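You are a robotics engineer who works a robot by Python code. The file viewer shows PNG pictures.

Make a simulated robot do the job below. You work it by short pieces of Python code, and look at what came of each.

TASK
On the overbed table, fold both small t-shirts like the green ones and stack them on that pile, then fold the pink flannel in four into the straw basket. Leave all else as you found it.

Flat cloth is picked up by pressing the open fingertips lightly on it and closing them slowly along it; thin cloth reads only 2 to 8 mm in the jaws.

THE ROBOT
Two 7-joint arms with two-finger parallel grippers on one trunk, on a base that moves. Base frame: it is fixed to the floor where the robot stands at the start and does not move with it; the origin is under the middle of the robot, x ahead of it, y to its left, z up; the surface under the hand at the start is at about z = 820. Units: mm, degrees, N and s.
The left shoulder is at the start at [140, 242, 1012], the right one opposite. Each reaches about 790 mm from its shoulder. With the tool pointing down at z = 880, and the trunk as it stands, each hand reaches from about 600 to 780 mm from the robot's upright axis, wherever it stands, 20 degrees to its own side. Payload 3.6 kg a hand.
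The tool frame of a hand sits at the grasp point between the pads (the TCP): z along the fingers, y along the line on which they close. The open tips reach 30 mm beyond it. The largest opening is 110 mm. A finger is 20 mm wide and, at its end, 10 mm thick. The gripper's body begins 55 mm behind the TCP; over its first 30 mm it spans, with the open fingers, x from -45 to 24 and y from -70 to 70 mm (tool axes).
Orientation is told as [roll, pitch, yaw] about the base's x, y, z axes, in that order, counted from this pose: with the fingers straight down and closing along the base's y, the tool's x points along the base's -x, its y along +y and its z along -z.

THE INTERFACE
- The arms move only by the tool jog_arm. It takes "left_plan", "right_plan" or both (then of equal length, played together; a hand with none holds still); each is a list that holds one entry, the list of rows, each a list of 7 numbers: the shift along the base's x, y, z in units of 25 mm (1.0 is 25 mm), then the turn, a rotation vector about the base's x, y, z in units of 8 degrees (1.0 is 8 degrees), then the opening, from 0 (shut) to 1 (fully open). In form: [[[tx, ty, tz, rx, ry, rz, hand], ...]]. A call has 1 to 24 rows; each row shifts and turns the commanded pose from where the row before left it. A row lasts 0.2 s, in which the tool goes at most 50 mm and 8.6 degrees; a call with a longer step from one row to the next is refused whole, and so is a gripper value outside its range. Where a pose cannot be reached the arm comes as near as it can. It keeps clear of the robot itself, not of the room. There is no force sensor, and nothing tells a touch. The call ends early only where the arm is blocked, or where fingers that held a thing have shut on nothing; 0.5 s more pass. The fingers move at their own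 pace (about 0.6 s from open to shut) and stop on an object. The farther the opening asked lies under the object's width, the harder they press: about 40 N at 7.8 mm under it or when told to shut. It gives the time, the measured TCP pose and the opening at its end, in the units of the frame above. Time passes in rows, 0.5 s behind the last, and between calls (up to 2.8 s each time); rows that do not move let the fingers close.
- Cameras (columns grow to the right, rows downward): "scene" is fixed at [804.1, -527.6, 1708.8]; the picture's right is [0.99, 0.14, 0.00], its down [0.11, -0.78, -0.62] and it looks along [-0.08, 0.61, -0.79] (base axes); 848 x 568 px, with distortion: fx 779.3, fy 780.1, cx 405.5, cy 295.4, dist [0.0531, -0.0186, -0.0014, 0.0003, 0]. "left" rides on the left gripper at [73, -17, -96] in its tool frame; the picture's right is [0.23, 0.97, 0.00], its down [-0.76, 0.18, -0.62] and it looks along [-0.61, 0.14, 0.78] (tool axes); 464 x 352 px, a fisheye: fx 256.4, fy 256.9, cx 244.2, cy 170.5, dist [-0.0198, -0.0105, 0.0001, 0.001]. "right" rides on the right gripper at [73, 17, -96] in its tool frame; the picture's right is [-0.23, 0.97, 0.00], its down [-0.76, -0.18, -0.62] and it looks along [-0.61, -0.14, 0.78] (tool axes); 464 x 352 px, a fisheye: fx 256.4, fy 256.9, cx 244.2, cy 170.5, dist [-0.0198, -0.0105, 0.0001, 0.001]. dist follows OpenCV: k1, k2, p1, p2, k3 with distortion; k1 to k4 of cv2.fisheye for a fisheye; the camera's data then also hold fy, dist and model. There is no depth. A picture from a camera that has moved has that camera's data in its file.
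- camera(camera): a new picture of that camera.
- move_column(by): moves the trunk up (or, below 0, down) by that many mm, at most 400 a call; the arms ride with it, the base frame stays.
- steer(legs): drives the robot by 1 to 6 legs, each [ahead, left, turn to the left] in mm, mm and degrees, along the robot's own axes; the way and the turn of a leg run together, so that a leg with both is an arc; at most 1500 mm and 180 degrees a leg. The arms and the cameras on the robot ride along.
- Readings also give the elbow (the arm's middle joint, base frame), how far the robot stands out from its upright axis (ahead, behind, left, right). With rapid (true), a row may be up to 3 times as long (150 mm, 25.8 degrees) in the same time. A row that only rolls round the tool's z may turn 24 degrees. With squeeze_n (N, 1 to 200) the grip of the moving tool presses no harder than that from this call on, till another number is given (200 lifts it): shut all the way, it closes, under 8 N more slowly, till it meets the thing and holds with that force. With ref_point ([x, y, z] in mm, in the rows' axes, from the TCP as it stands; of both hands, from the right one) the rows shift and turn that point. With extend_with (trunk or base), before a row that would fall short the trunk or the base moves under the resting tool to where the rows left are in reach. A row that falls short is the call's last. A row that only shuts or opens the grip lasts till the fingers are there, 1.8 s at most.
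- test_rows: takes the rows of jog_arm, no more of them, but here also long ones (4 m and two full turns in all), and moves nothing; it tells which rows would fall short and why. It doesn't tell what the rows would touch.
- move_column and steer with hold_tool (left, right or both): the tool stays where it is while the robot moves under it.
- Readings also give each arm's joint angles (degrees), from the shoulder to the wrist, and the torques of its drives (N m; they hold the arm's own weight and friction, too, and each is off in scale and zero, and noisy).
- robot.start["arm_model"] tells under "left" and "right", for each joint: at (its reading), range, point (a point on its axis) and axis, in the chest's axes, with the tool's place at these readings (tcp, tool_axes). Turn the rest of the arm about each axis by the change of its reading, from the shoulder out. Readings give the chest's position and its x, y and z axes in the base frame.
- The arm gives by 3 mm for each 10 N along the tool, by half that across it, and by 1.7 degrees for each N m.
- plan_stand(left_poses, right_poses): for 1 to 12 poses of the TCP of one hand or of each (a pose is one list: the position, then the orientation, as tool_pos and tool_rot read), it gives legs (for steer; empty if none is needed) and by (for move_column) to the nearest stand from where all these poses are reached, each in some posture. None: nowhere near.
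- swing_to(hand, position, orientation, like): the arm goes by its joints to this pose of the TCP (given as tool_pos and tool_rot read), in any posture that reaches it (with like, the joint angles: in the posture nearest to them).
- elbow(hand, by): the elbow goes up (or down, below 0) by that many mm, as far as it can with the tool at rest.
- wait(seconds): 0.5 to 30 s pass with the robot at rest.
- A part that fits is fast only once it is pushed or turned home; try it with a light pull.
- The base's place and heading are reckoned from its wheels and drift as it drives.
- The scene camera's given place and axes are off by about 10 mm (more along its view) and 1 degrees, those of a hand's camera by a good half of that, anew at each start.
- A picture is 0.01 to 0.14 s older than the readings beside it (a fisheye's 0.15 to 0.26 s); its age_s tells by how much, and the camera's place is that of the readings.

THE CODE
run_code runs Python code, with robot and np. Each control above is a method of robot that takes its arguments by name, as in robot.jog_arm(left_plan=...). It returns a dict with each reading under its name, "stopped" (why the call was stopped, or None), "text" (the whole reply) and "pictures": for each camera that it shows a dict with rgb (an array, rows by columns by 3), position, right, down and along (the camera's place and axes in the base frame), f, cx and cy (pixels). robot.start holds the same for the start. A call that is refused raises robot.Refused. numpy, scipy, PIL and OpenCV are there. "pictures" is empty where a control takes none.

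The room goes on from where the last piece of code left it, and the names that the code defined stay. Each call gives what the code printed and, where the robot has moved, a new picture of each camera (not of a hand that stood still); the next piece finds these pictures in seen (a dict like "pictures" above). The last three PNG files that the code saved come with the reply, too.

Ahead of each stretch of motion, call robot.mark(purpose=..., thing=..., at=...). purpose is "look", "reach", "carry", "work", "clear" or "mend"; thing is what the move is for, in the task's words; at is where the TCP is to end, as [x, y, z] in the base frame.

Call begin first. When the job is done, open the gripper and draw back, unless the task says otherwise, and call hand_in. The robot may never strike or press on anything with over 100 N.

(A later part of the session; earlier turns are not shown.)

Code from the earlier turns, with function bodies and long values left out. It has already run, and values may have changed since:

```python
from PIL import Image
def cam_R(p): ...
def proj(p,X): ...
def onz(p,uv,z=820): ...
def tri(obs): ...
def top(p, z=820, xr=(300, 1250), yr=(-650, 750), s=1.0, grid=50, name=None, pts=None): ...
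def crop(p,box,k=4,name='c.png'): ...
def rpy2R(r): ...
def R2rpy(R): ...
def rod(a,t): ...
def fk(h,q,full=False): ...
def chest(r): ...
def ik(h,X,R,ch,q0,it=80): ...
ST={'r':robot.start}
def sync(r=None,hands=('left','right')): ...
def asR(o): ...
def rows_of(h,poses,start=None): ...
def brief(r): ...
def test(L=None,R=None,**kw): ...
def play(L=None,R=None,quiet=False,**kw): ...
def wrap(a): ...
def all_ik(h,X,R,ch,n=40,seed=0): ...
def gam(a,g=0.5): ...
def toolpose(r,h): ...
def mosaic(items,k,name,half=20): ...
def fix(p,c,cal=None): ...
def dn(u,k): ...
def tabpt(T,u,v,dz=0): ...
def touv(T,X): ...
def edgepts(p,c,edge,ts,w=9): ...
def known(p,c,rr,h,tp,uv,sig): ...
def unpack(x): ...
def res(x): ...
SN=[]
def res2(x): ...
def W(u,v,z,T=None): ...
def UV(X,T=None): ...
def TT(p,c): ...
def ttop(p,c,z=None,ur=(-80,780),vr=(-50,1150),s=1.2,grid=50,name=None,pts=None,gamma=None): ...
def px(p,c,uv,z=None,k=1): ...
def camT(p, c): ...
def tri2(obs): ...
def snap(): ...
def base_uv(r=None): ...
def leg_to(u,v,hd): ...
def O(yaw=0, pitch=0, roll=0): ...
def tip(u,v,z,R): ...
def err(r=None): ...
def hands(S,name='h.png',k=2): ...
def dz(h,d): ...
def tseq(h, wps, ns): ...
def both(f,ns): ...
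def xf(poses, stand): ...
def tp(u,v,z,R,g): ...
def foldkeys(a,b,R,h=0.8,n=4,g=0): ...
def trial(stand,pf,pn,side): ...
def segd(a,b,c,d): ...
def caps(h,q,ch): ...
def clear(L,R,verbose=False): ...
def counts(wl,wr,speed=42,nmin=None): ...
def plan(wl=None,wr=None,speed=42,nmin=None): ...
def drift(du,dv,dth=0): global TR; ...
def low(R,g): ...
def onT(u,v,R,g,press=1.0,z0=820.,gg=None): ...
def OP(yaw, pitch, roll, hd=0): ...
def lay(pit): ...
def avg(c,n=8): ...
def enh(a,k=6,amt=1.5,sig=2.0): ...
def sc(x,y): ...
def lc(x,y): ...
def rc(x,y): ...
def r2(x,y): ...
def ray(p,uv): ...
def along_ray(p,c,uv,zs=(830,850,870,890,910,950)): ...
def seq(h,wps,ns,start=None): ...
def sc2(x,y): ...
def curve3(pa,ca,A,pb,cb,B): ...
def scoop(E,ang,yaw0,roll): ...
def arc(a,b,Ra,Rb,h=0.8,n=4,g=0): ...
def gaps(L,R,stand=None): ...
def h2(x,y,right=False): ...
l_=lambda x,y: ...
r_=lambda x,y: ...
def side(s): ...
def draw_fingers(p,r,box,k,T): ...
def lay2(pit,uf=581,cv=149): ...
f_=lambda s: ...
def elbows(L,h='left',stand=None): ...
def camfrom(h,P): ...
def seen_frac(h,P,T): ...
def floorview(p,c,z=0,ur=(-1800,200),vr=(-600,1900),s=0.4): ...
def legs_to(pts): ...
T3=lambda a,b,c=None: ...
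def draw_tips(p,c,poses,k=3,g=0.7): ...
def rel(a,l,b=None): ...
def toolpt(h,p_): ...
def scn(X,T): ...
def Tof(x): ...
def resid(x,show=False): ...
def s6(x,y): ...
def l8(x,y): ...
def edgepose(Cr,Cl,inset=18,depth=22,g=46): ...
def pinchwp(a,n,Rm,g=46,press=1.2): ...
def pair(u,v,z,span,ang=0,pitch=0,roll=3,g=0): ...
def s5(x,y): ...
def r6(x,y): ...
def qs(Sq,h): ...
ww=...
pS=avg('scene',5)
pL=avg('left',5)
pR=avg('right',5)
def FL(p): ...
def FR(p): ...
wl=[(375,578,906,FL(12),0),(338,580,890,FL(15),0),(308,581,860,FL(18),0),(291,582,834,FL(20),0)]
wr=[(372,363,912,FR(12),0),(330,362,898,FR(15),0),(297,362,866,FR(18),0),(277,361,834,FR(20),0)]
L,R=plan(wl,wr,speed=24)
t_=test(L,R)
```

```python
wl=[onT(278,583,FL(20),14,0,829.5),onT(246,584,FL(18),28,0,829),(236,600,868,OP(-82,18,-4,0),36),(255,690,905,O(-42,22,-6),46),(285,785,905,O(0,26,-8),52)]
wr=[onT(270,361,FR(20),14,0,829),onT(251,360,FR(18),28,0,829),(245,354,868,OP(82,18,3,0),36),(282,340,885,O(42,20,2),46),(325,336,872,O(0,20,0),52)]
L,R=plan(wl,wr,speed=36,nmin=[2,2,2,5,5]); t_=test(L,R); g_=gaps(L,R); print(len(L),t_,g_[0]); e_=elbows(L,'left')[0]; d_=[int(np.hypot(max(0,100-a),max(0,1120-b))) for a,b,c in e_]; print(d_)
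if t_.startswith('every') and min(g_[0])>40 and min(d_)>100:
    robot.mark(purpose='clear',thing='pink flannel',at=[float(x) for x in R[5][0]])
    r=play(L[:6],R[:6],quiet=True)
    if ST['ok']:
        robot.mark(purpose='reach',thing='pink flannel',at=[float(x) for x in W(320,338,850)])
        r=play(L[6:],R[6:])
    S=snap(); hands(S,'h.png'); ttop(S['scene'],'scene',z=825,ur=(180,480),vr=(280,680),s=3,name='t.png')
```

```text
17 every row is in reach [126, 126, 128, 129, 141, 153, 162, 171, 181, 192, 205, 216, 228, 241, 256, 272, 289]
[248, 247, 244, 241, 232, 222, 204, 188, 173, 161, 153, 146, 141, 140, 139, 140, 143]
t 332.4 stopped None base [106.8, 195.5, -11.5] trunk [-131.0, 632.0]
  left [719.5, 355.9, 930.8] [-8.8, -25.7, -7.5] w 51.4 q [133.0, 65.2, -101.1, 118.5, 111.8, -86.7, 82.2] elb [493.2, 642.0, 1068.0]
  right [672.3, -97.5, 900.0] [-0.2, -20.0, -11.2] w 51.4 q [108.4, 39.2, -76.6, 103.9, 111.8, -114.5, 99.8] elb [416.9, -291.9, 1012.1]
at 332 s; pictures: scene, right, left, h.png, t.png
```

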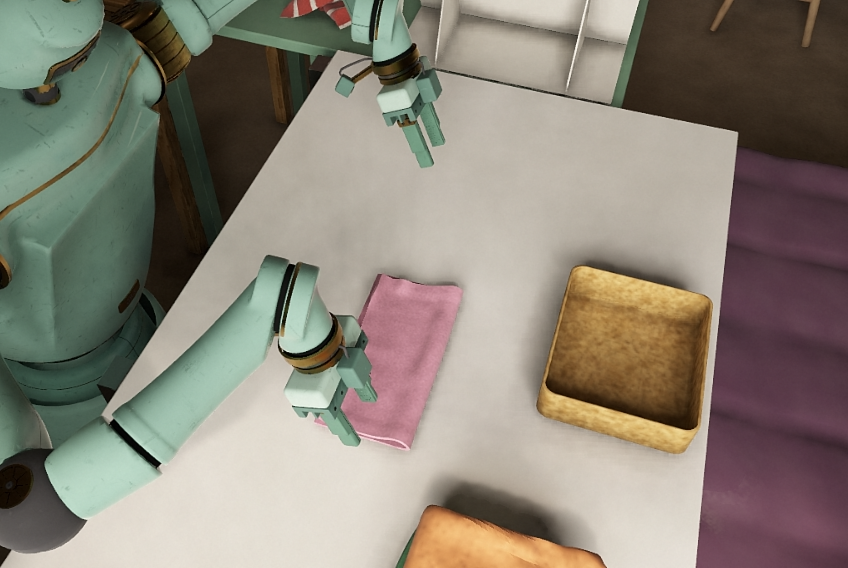

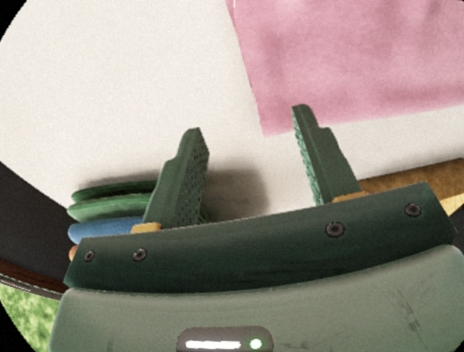

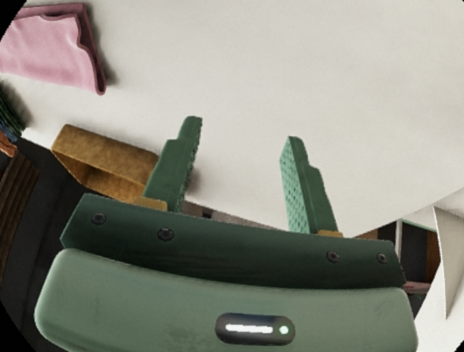

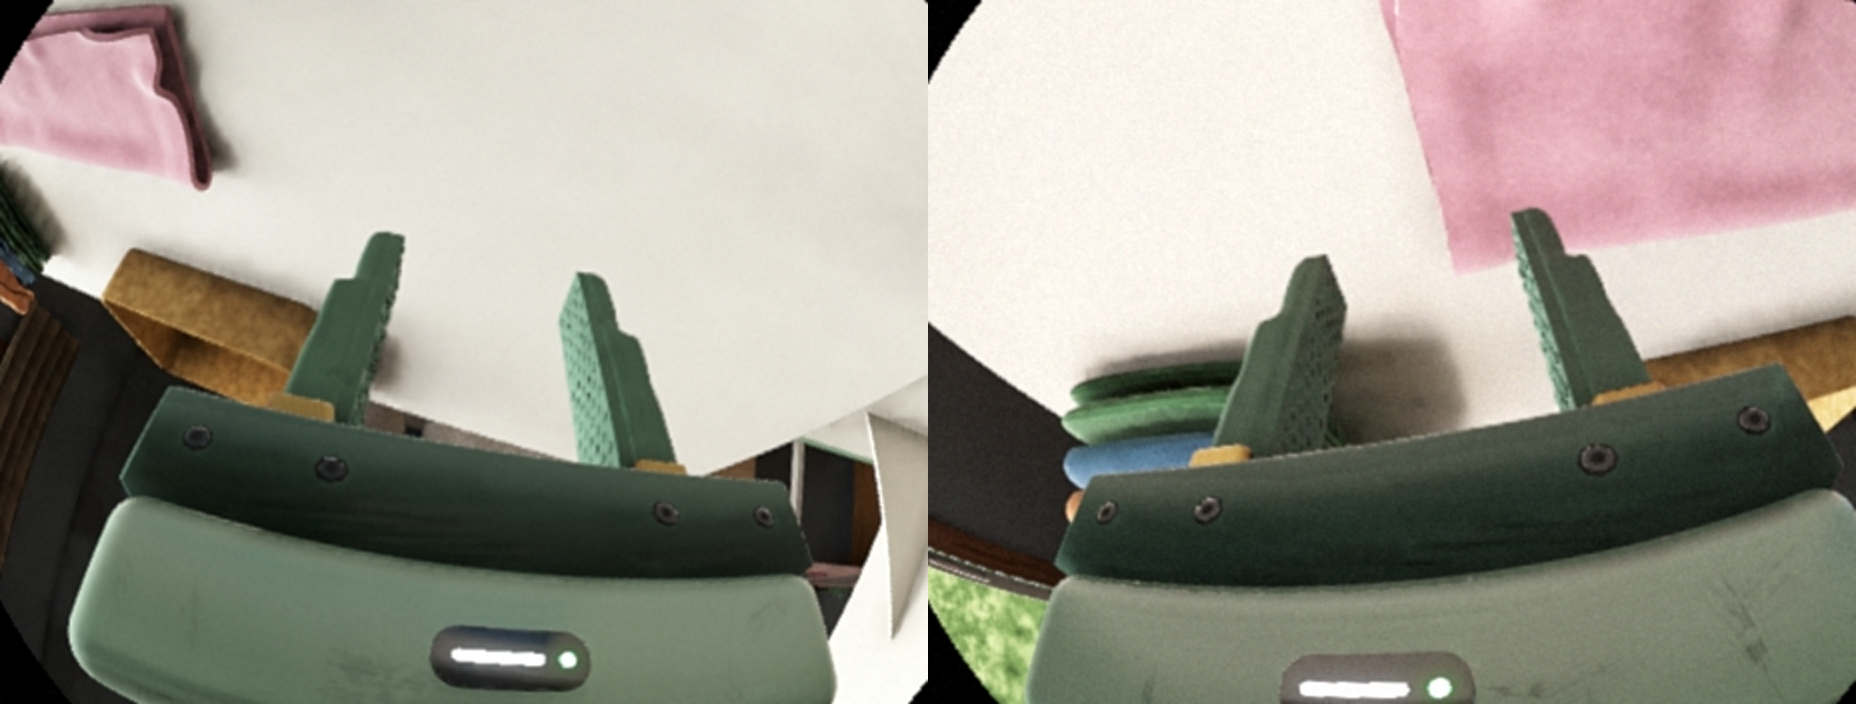

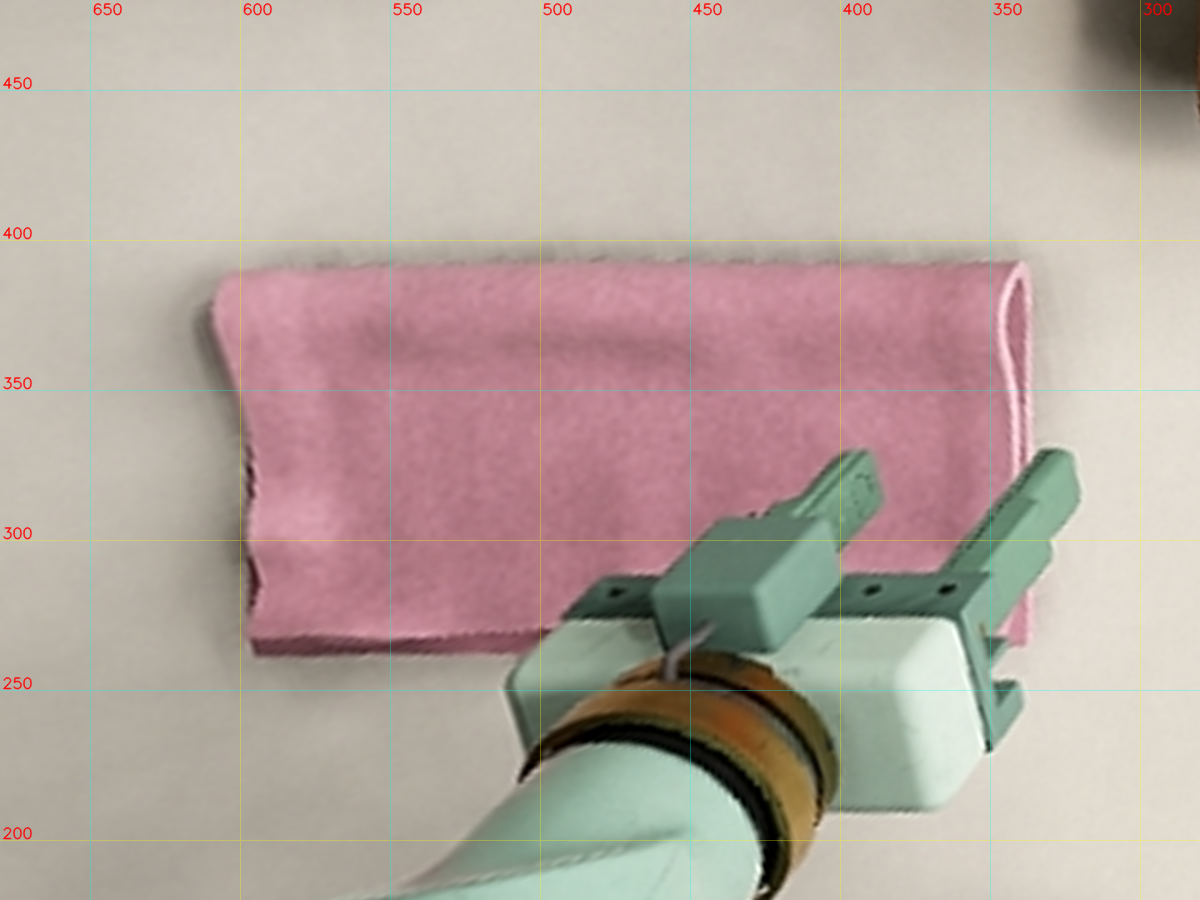

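```python
print(px(S['right'],'right',[h2(1455,272,True),h2(1420,140,True),h2(1382,5,True),h2(1850,208,True)],824))
e=px(S['right'],'right',[h2(1420,140,True)],824)[0]; ve=e[1]
RR=O(0,20,3); g=52; uc=330; vi=ve+28
wr=[(uc,vi-g/2,842,RR,g),onT(uc,vi-g/2,RR,g,1.8),onT(uc,vi-2.5,O(0,20,5),5,1.8,gg=0),onT(uc,vi-2.5,O(0,20,5),5,0.5,gg=0),(uc,vi+3,856,O(0,20,8),0)]
L,R=plan(None,wr,speed=30,nmin=[1,2,7,2,2]); t_=test(None,R); print(len(R),t_)
Image.fromarray(draw_tips(S['right'],'right',[R[2]],2)).save('r.png')
if t_.startswith('every'):
    robot.mark(purpose='reach',thing='pink flannel',at=[float(x) for x in R[-3][0]])
    r=play(None,R,squeeze_n=35); err(); S=snap(); hands(S,'h.png'); Image.fromarray(enh(S['scene']['rgb'][260:480,280:480],4,1.0)).save('s.png')
```

```text
[[393.8 339.5]
 [319.8 340.4]
 [268.3 341.3]
 [394.7 562.1]]
15 every row is in reach
t 335.9 stopped None base [106.8, 195.5, -11.5] trunk [-131.0, 632.0]
  left [719.1, 355.8, 931.6] [-8.7, -25.7, -7.6] w 51.4 q [133.0, 65.2, -101.1, 118.5, 111.8, -86.7, 82.1] elb [492.0, 642.0, 1068.9]
  right [682.8, -67.2, 883.5] [8.3, -19.9, -14.1] w 6.5 q [102.4, 37.2, -72.3, 103.2, 106.8, -107.4, 98.3] elb [422.0, -284.0, 987.0]
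   left cmd z 931.7 meas-cmd [-0.09  0.93 -0.1 ] tq [10.83, -2.47, 6.92, -1.16, -0.22, 0.1, 0.02] w 51.4
   right cmd z 883.9 meas-cmd [-0.39  0.39 -0.42] tq [14.3, 0.6, 8.02, 0.46, -0.29, 0.06, -0.04] w 6.5
at 336 s; pictures: scene, right, r.png, h.png, s.png
```

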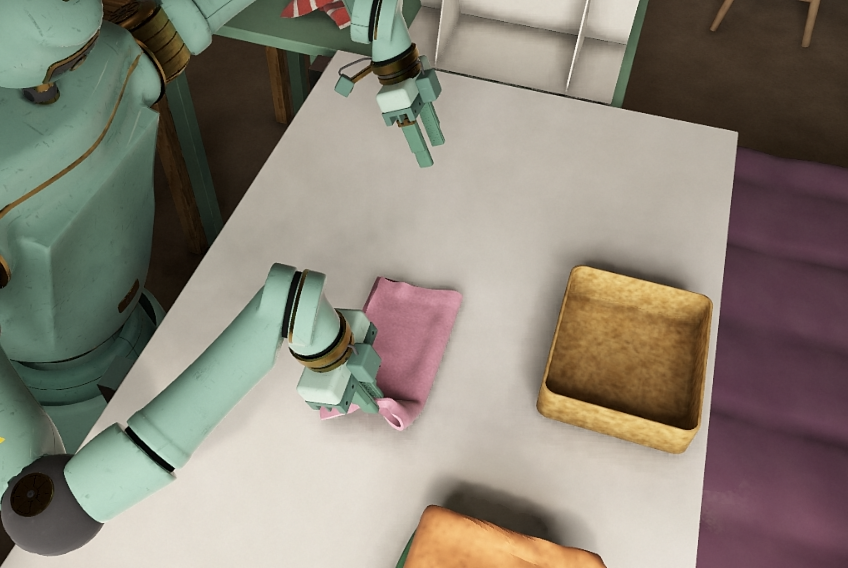

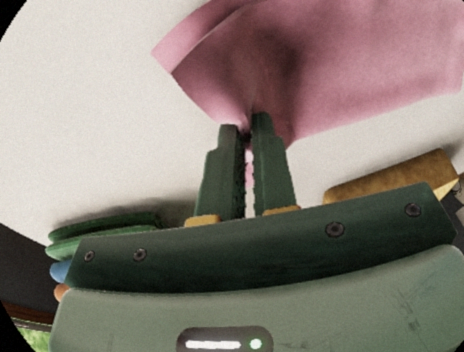

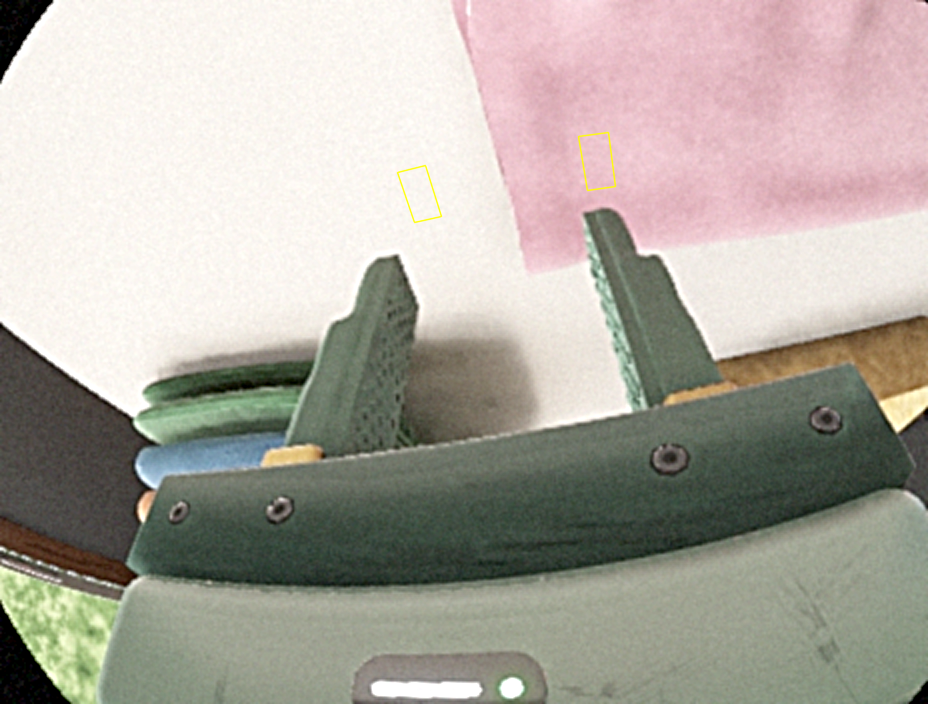

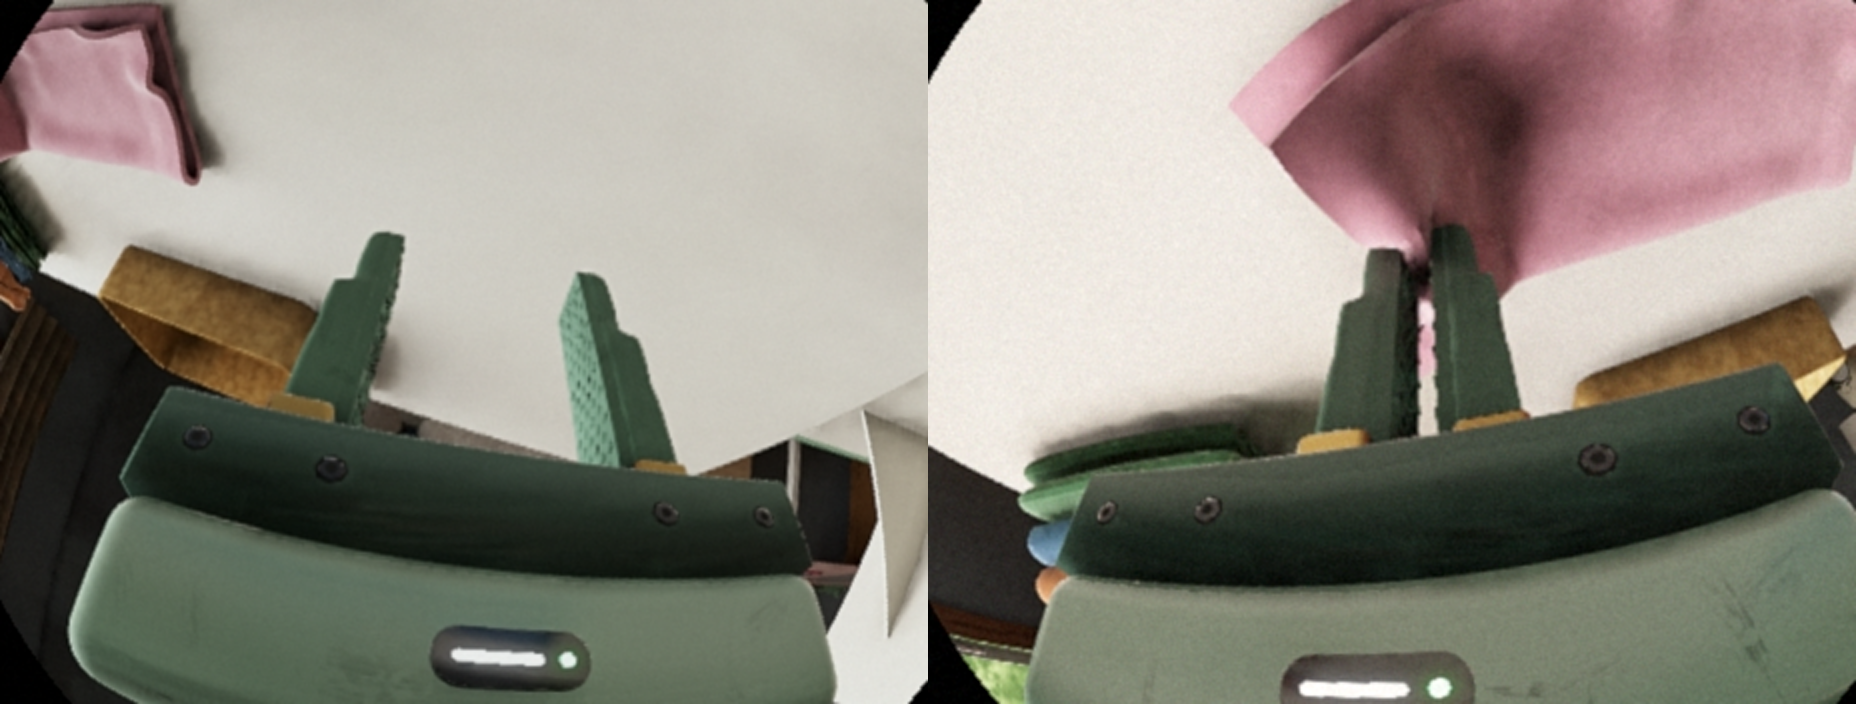

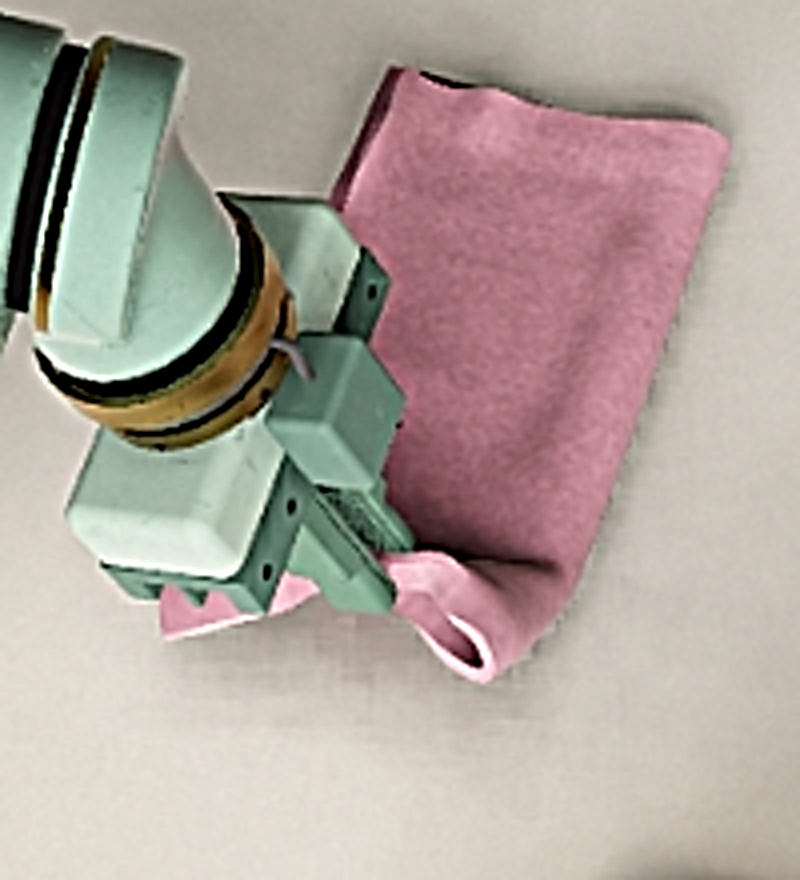

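```python
print(px(S['scene'],'scene',[(377.5,276.5),(461,292),(420,286)],825), px(S['left'],'left',[h2(160,7,False),h2(190,140,False)],823))
wr=[(330,395,885,O(0,21,6),0),(329,440,912,O(0,22,2),0),(328,490,915,O(0,23,-3),0),(327,535,890,O(0,24,-8),0),(327,561,860,O(0,25,-11),0),(327,569,840,O(0,25,-12),0)]
L,R=plan(None,wr,speed=27); t_=test(None,R); print(len(R),t_,clear(None,R))
if t_.startswith('every') and min(clear(None,R))>30:
    robot.mark(purpose='work',thing='pink flannel',at=[float(x) for x in R[-1][0]])
    r=play(None,R); err(); S=snap(); hands(S,'h.png'); ttop(S['scene'],'scene',z=828,ur=(200,460),vr=(400,680),s=4,name='t.png')
```

```text
[[263.4 589.7]
 [387.3 600.7]
 [327.8 592.5]] [[261.  603.3]
 [354.3 599.4]]
11 every row is in reach [257, 243, 216, 190, 160, 131, 105, 81, 70, 61, 47]
t 338.6 stopped None base [106.8, 195.5, -11.5] trunk [-131.0, 632.0]
  left [718.7, 355.5, 931.9] [-8.7, -25.7, -7.7] w 51.4 q [133.0, 65.1, -101.1, 118.5, 111.8, -86.7, 82.1] elb [493.1, 641.1, 1068.9]
  right [718.2, 137.3, 867.5] [-13.2, -24.7, -6.0] w 6.3 q [113.0, -6.5, -90.6, 73.0, 106.4, -118.5, 115.3] elb [510.1, -67.0, 1030.1]
   left cmd z 931.7 meas-cmd [-0.49  0.63  0.2 ] tq [10.58, -2.23, 6.7, -0.98, -0.29, 0.17, -0.02] w 51.4
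   right cmd z 866.6 meas-cmd [-0.47  0.7   0.9 ] tq [13.29, 1.26, 6.75, 0.21, -0.21, 0.07, -0.06] w 6.3
at 339 s; pictures: scene, right, h.png, t.png
```

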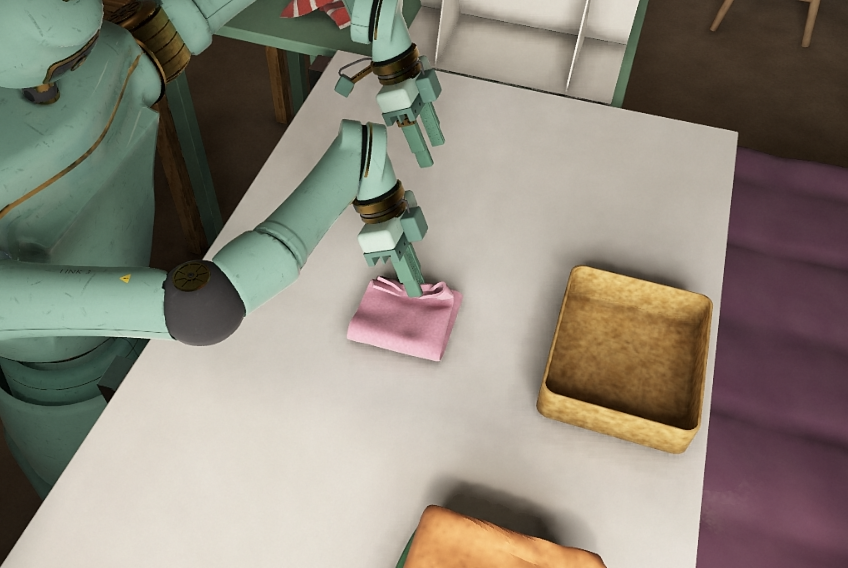

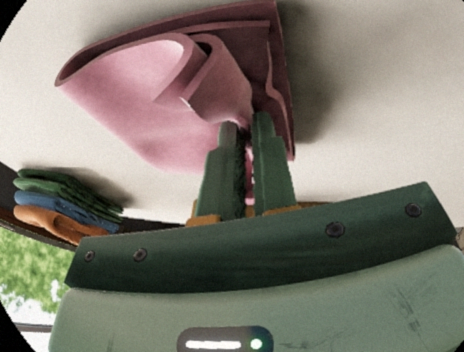

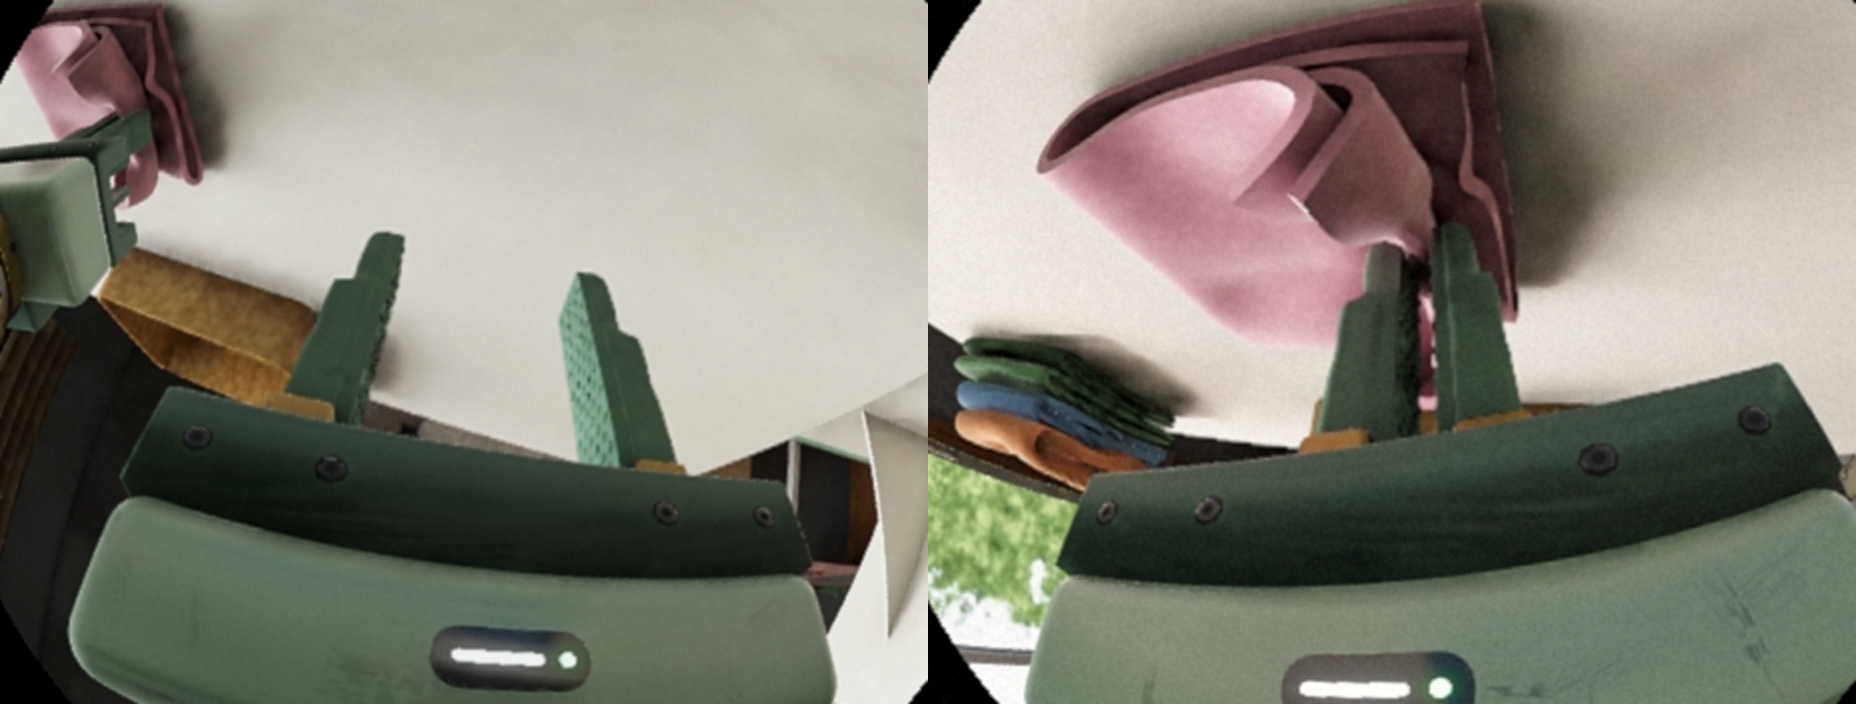

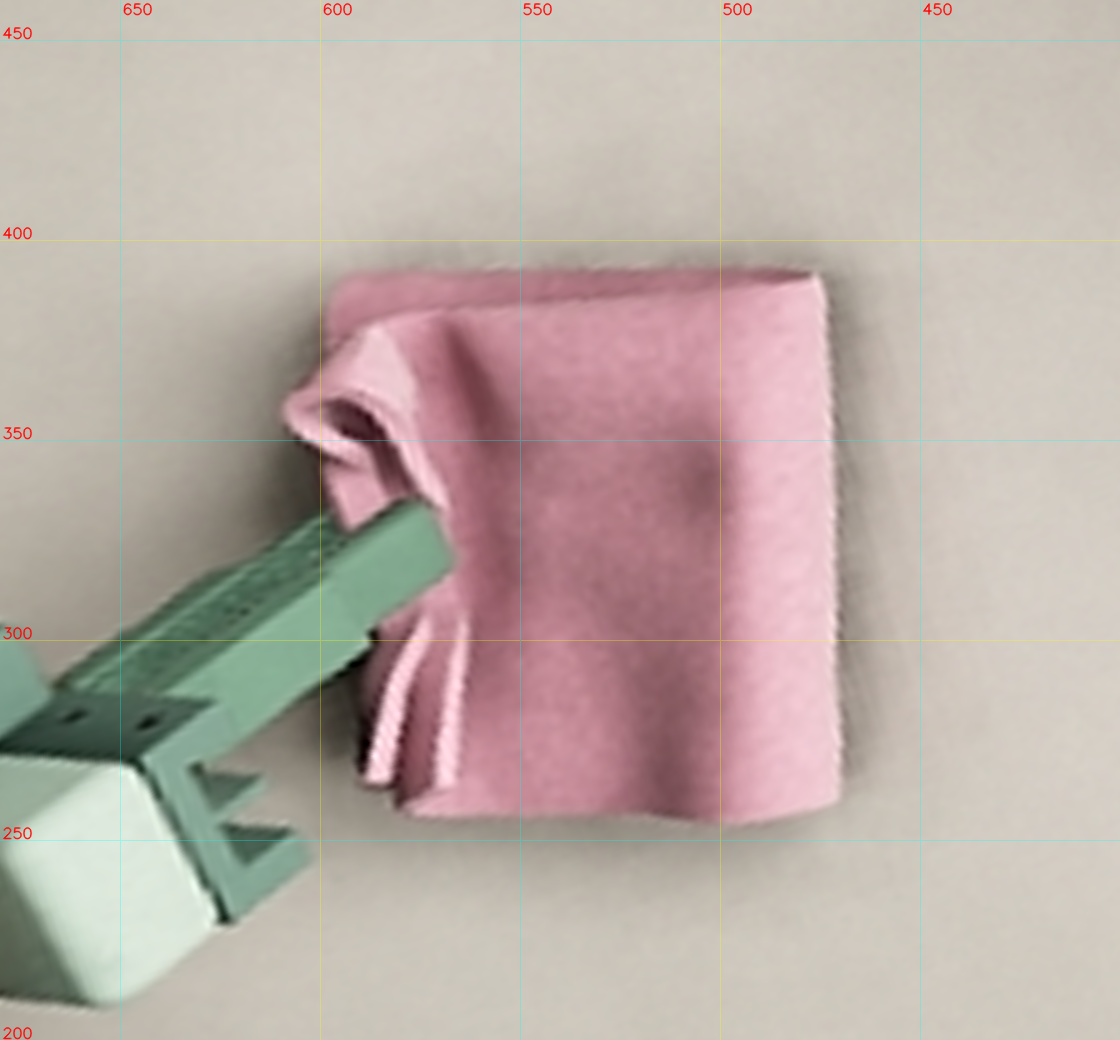

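```python
wr=[(331,577,839,O(0,25,-9),12),onT(332,598,O(0,24,-4),26,0,835),onT(332,624,O(0,24,1),28,0,834),(328,622,878,O(0,24,4),30),(300,500,925,O(0,22,6),30),(270,345,925,O(0,20,6),30)]
wl=[(285,787,905,O(0,26,-8),52),(286,790,905,O(0,26,-8),53),(287,793,905,O(0,26,-8),54),(288,792,905,O(0,26,-8),56),(305,715,900,O(0,27,-7),60),(326,612,882,O(0,28,-5),62)]
L,R=plan(wl,wr,speed=36,nmin=[2,2,2,2,4,5]); t_=test(L,R); g_=gaps(L,R); print(len(L),t_,g_[0])
if t_.startswith('every') and min(g_[0])>30:
    robot.mark(purpose='clear',thing='pink flannel',at=[float(x) for x in R[7][0]])
    r=play(L[:8],R[:8],quiet=True)
    S=snap(); hands(S,'h.png'); ttop(S['scene'],'scene',z=828,ur=(200,460),vr=(400,680),s=4,name='t.png')
```

```text
17 every row is in reach [48, 50, 50, 49, 46, 41, 31, 26, 30, 38, 49, 62, 72, 83, 95, 106, 118]
at 339 s; pictures: scene
```

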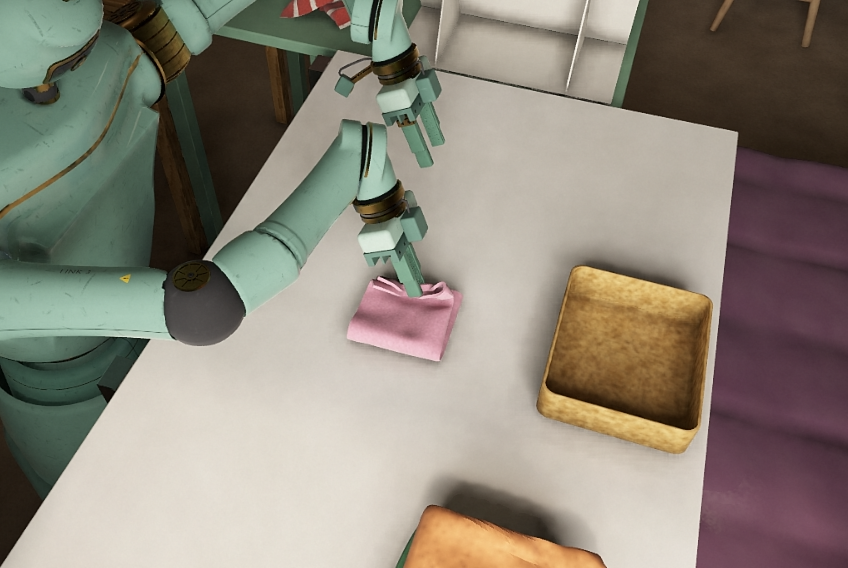

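```python
wr=[(331,577,839,O(0,25,-8),12),onT(332,598,O(0,24,-2),26,0,835),onT(332,624,O(0,24,5),28,0,834),(328,617,874,O(0,24,8),30)]
L,R=plan(None,wr,speed=36,nmin=[2,2,2,2]); t_=test(None,R); g_=clear(None,R); print(len(R),t_,g_)
if t_.startswith('every') and min(g_)>30:
    robot.mark(purpose='clear',thing='pink flannel',at=[float(x) for x in R[-1][0]])
    r=play(None,R)
    S=snap(); hands(S,'h.png'); ttop(S['scene'],'scene',z=828,ur=(200,460),vr=(400,680),s=4,name='t.png')
```

```text
8 every row is in reach [49, 51, 51, 51, 45, 39, 34, 33]
t 340.6 stopped None base [106.8, 195.5, -11.5] trunk [-131.0, 632.0]
  left [719.1, 355.8, 931.4] [-8.7, -25.7, -7.6] w 51.4 q [133.0, 65.2, -101.1, 118.5, 111.8, -86.7, 82.1] elb [493.2, 641.9, 1068.9]
  right [727.4, 174.6, 901.4] [8.8, -23.8, -14.9] w 28.6 q [110.8, -3.2, -80.4, 75.8, 99.9, -105.2, 112.4] elb [510.0, -85.2, 1022.9]
at 341 s; pictures: scene, right, h.png, t.png
```

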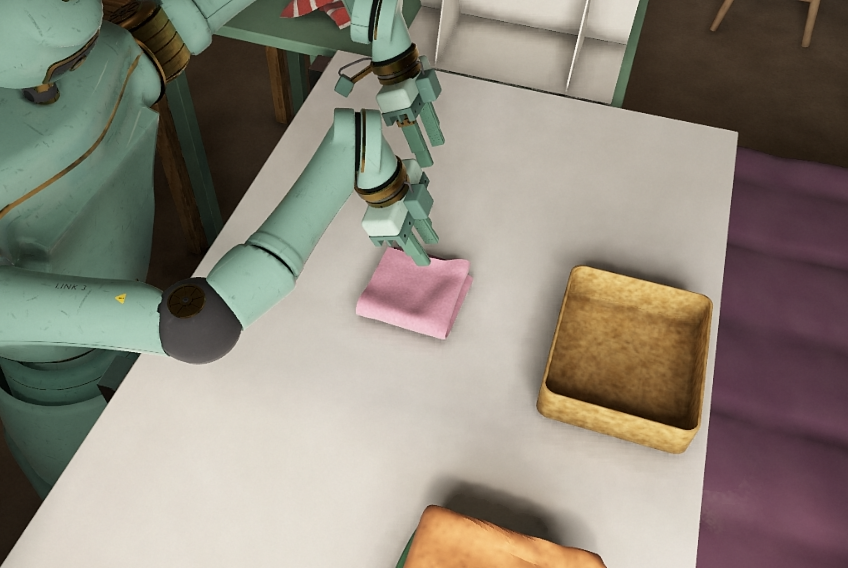

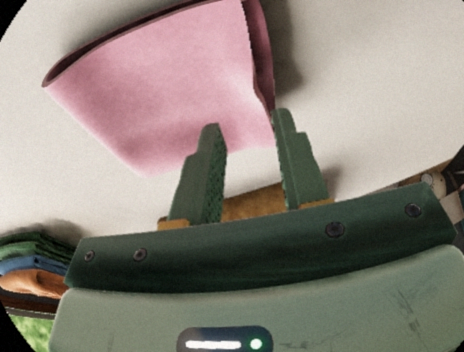

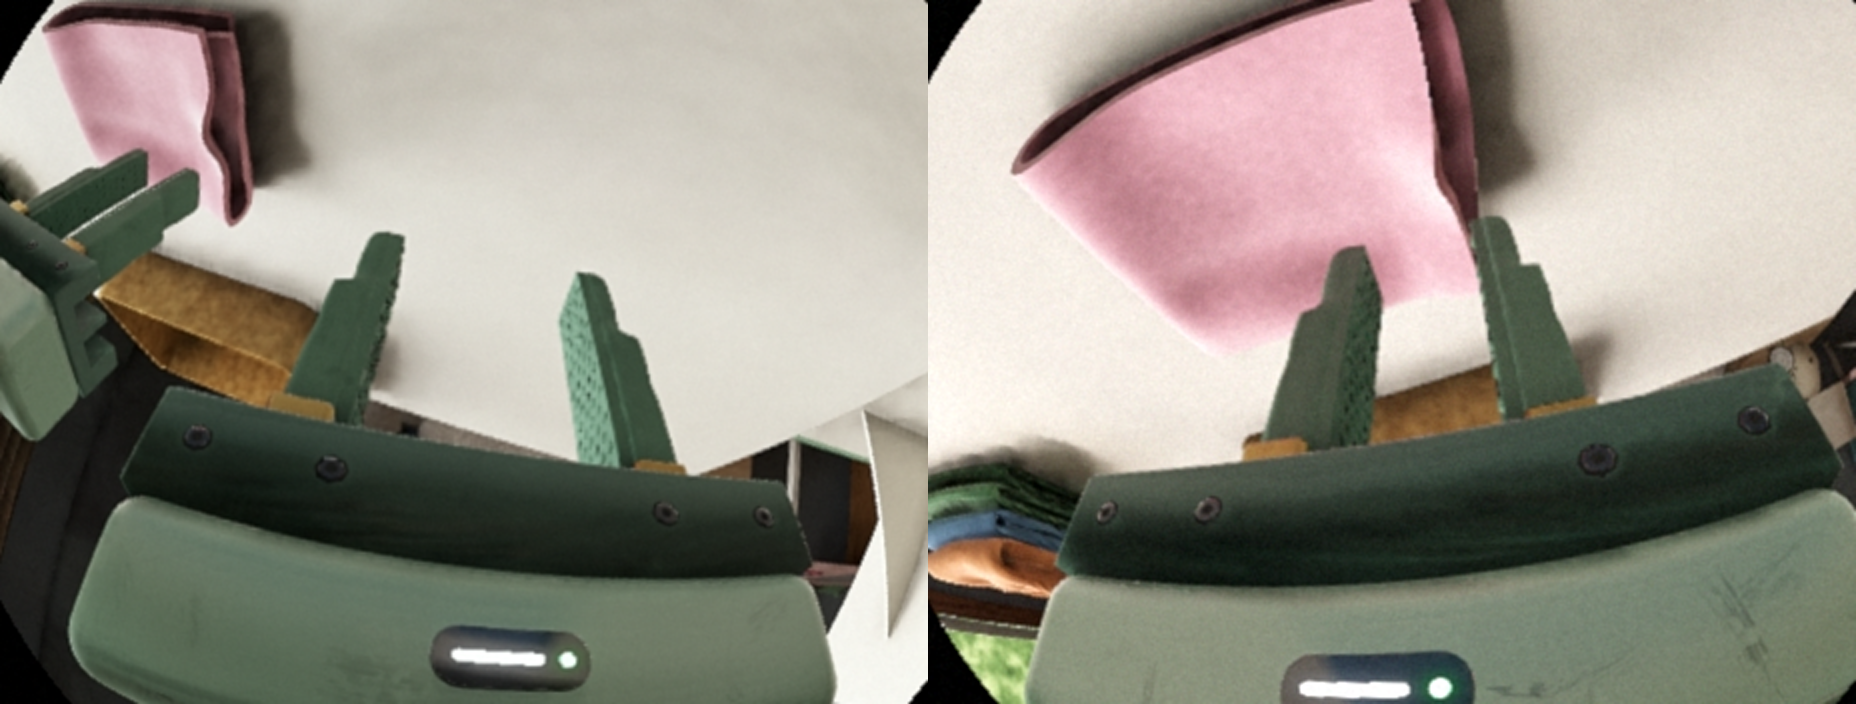

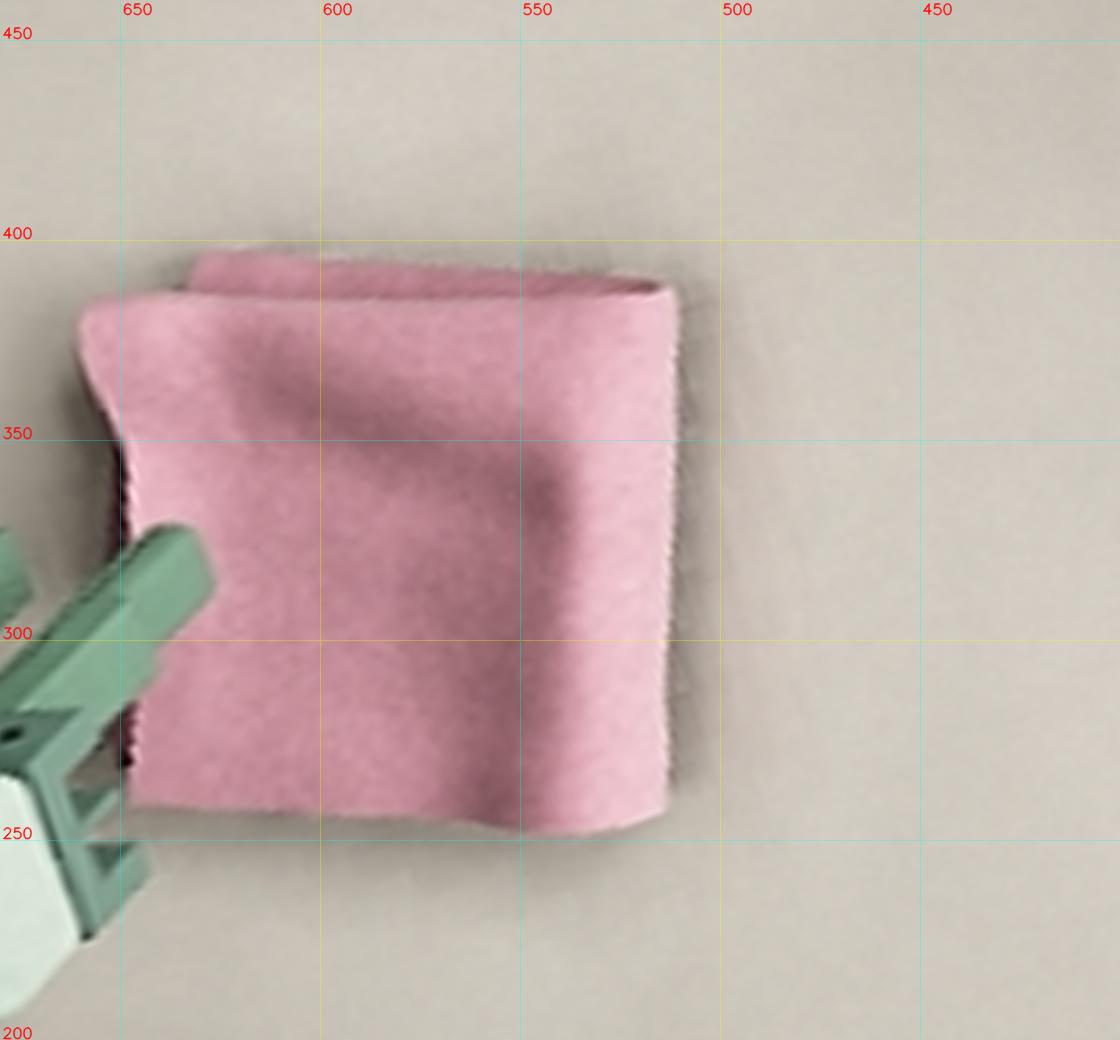

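```python
pS=avg('scene',5); Image.fromarray(enh(pS['rgb'][245:470,520:730],5,1.0)).save('s.png')
for z in (870,877,884): print(z,px(pS,'scene',[(572,267),(714,297),(700,432),(544,390)],z).tolist())
print('floor',px(pS,'scene',[(538,411),(683,454)],820).tolist())
print(base_uv())
def ikerr(u,v,z,Rm,h='left',stand=None):
    Sq=[tp(u,v,z,Rm,0)]
    if stand is not None: Sq=xf(Sq,stand)
    ch=chest(ST['r']); q=np.array([112,20,-80,60,110,-100,80.]); q,e=ik(h,Sq[0][0]-[0,0,3],Sq[0][1],ch,q); return round(float(np.max(np.abs(e))),1),q.round().tolist()
for u in (600,615,630):
    for p_ in (40,45,50,55):
        print(u,p_,ikerr(u,630,850,OP(0,p_,0,-12)),ikerr(u,560,950,OP(0,p_,0,-15)))
```

```text
870 [[530.1, 658.1], [722.6, 666.0], [722.3, 449.6], [533.7, 447.8]]
877 [[529.9, 651.9], [720.9, 659.7], [720.6, 445.1], [533.5, 443.2]]
884 [[529.8, 645.6], [719.2, 653.3], [718.9, 440.6], [533.4, 438.7]]
floor [[533.7, 446.4], [717.2, 443.9]]
[-297.17  511.91   -0.14]
600 40 (21.9, [108.0, -4.0, -79.0, 10.0, 93.0, -58.0, 18.0]) (42.8, [117.0, -13.0, -69.0, 4.0, 86.0, -66.0, 20.0])
600 45 (8.6, [106.0, -0.0, -77.0, 18.0, 85.0, -54.0, 22.0]) (29.5, [116.0, -12.0, -71.0, 5.0, 87.0, -61.0, 19.0])
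600 50 (0.1, [104.0, 4.0, -76.0, 27.0, 76.0, -49.0, 28.0]) (15.8, [115.0, -12.0, -74.0, 6.0, 87.0, -55.0, 18.0])
600 55 (0.3, [102.0, 10.0, -79.0, 38.0, 68.0, -45.0, 38.0]) (0.4, [113.0, -6.0, -73.0, 17.0, 79.0, -51.0, 25.0])
615 40 (39.8, [107.0, -6.0, -76.0, 6.0, 90.0, -57.0, 15.0]) (57.3, [116.0, -12.0, -71.0, 4.0, 87.0, -65.0, 20.0])
615 45 (26.8, [107.0, -7.0, -77.0, 4.0, 90.0, -50.0, 12.0]) (44.5, [115.0, -12.0, -72.0, 4.0, 87.0, -59.0, 18.0])
615 50 (13.3, [106.0, 1.0, -85.0, 19.0, 88.0, -45.0, 22.0]) (32.1, [114.0, -11.0, -77.0, 7.0, 89.0, -53.0, 18.0])
615 55 (0.2, [103.0, 1.0, -75.0, 20.0, 75.0, -40.0, 22.0]) (17.9, [114.0, -3.0, -86.0, 22.0, 87.0, -48.0, 28.0])
630 40 (56.2, [107.0, -7.0, -76.0, 4.0, 90.0, -55.0, 14.0]) (72.1, [115.0, -12.0, -72.0, 4.0, 87.0, -63.0, 19.0])
630 45 (44.1, [106.0, -5.0, -83.0, 8.0, 94.0, -49.0, 14.0]) (60.2, [114.0, -12.0, -74.0, 4.0, 88.0, -58.0, 17.0])
630 50 (33.3, [105.0, 1.0, -87.0, 19.0, 89.0, -43.0, 22.0]) (48.8, [114.0, -12.0, -77.0, 4.0, 89.0, -52.0, 16.0])
630 55 (20.6, [107.0, 3.0, -102.0, 23.0, 96.0, -33.0, 24.0]) (36.3, [113.0, -10.0, -85.0, 8.0, 95.0, -45.0, 16.0])
at 341 s; pictures: s.png
```

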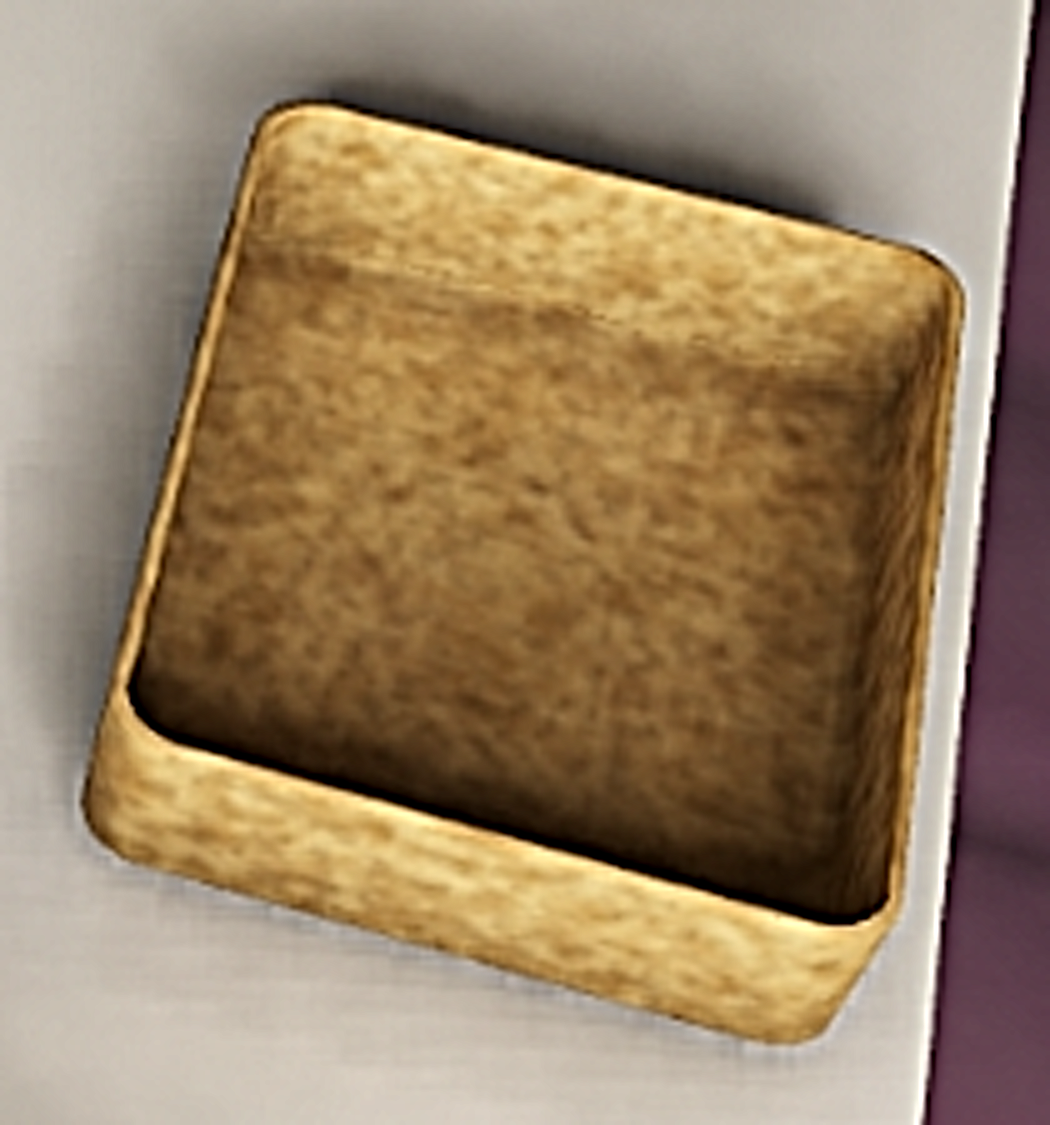

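```python
stand=(-350,520,-45)
for u in (615,626):
    for p_ in (35,40,45):
        print(u,p_,ikerr(u,580,840,OP(0,p_,0,-5),stand=stand),ikerr(u,525,945,OP(0,p_,0,-5),stand=stand),ikerr(u-20,535,995,OP(0,p_,0,-5),stand=stand))
print(ikerr(326,635,822,O(0,32,-6),stand=stand), ikerr(285,785,905,O(0,26,-8),stand=stand))
print(np.round(legs_to([(-340,515,-10),stand]),1))
# earlier picture of the floor under the table's near edge
best=[]
for i,s_ in enumerate(SN):
    for c in ('left','right'):
        p=s_[c]; X=W(np.array([-30.]),np.array([650.]),np.array([60.]),TT(p,c)); C=np.array(p['position']); U=touv(TT(p,c),C)
        d=(X[0]-C)/np.linalg.norm(X[0]-C)
        if U[0]<-30 and d@np.array(p['along'])>0.6:
            uv=proj(fix(p,c),X)[0]
            if 0<uv[0]<464 and 0<uv[1]<230: best.append((i,c,U.round().tolist(),uv.round().tolist()))
print(best)
```

```text
615 35 (0.2, [103.0, 69.0, -77.0, 51.0, 90.0, -72.0, 45.0]) (0.1, [117.0, 59.0, -75.0, 43.0, 89.0, -89.0, 49.0]) (0.0, [123.0, 61.0, -74.0, 48.0, 92.0, -99.0, 53.0])
615 40 (0.1, [101.0, 73.0, -78.0, 59.0, 84.0, -66.0, 49.0]) (0.4, [114.0, 64.0, -75.0, 53.0, 86.0, -84.0, 53.0]) (0.3, [120.0, 66.0, -74.0, 58.0, 88.0, -94.0, 57.0])
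615 45 (0.2, [99.0, 76.0, -80.0, 65.0, 78.0, -59.0, 54.0]) (0.2, [112.0, 68.0, -76.0, 61.0, 81.0, -79.0, 57.0]) (0.2, [119.0, 70.0, -75.0, 65.0, 84.0, -89.0, 59.0])
626 35 (0.0, [103.0, 66.0, -76.0, 44.0, 90.0, -71.0, 40.0]) (0.3, [118.0, 55.0, -74.0, 34.0, 88.0, -87.0, 43.0]) (0.1, [123.0, 58.0, -74.0, 41.0, 90.0, -97.0, 49.0])
626 40 (0.2, [101.0, 70.0, -77.0, 53.0, 85.0, -65.0, 46.0]) (0.0, [115.0, 61.0, -75.0, 47.0, 85.0, -83.0, 49.0]) (0.0, [121.0, 63.0, -74.0, 52.0, 87.0, -92.0, 53.0])
626 45 (0.2, [99.0, 74.0, -79.0, 60.0, 79.0, -59.0, 51.0]) (0.4, [113.0, 65.0, -75.0, 56.0, 80.0, -78.0, 54.0]) (0.4, [119.0, 68.0, -74.0, 61.0, 83.0, -87.0, 56.0])
(0.1, [110.0, 120.0, -92.0, 133.0, 86.0, -81.0, 89.0]) (0.0, [129.0, 136.0, -76.0, 119.0, 124.0, -115.0, 65.0])
[[-43.   -0.7  -9.9]
 [-11.4  -0.2 -35. ]]
[]
at 341 s; pictures: none, as the robot has not moved
```

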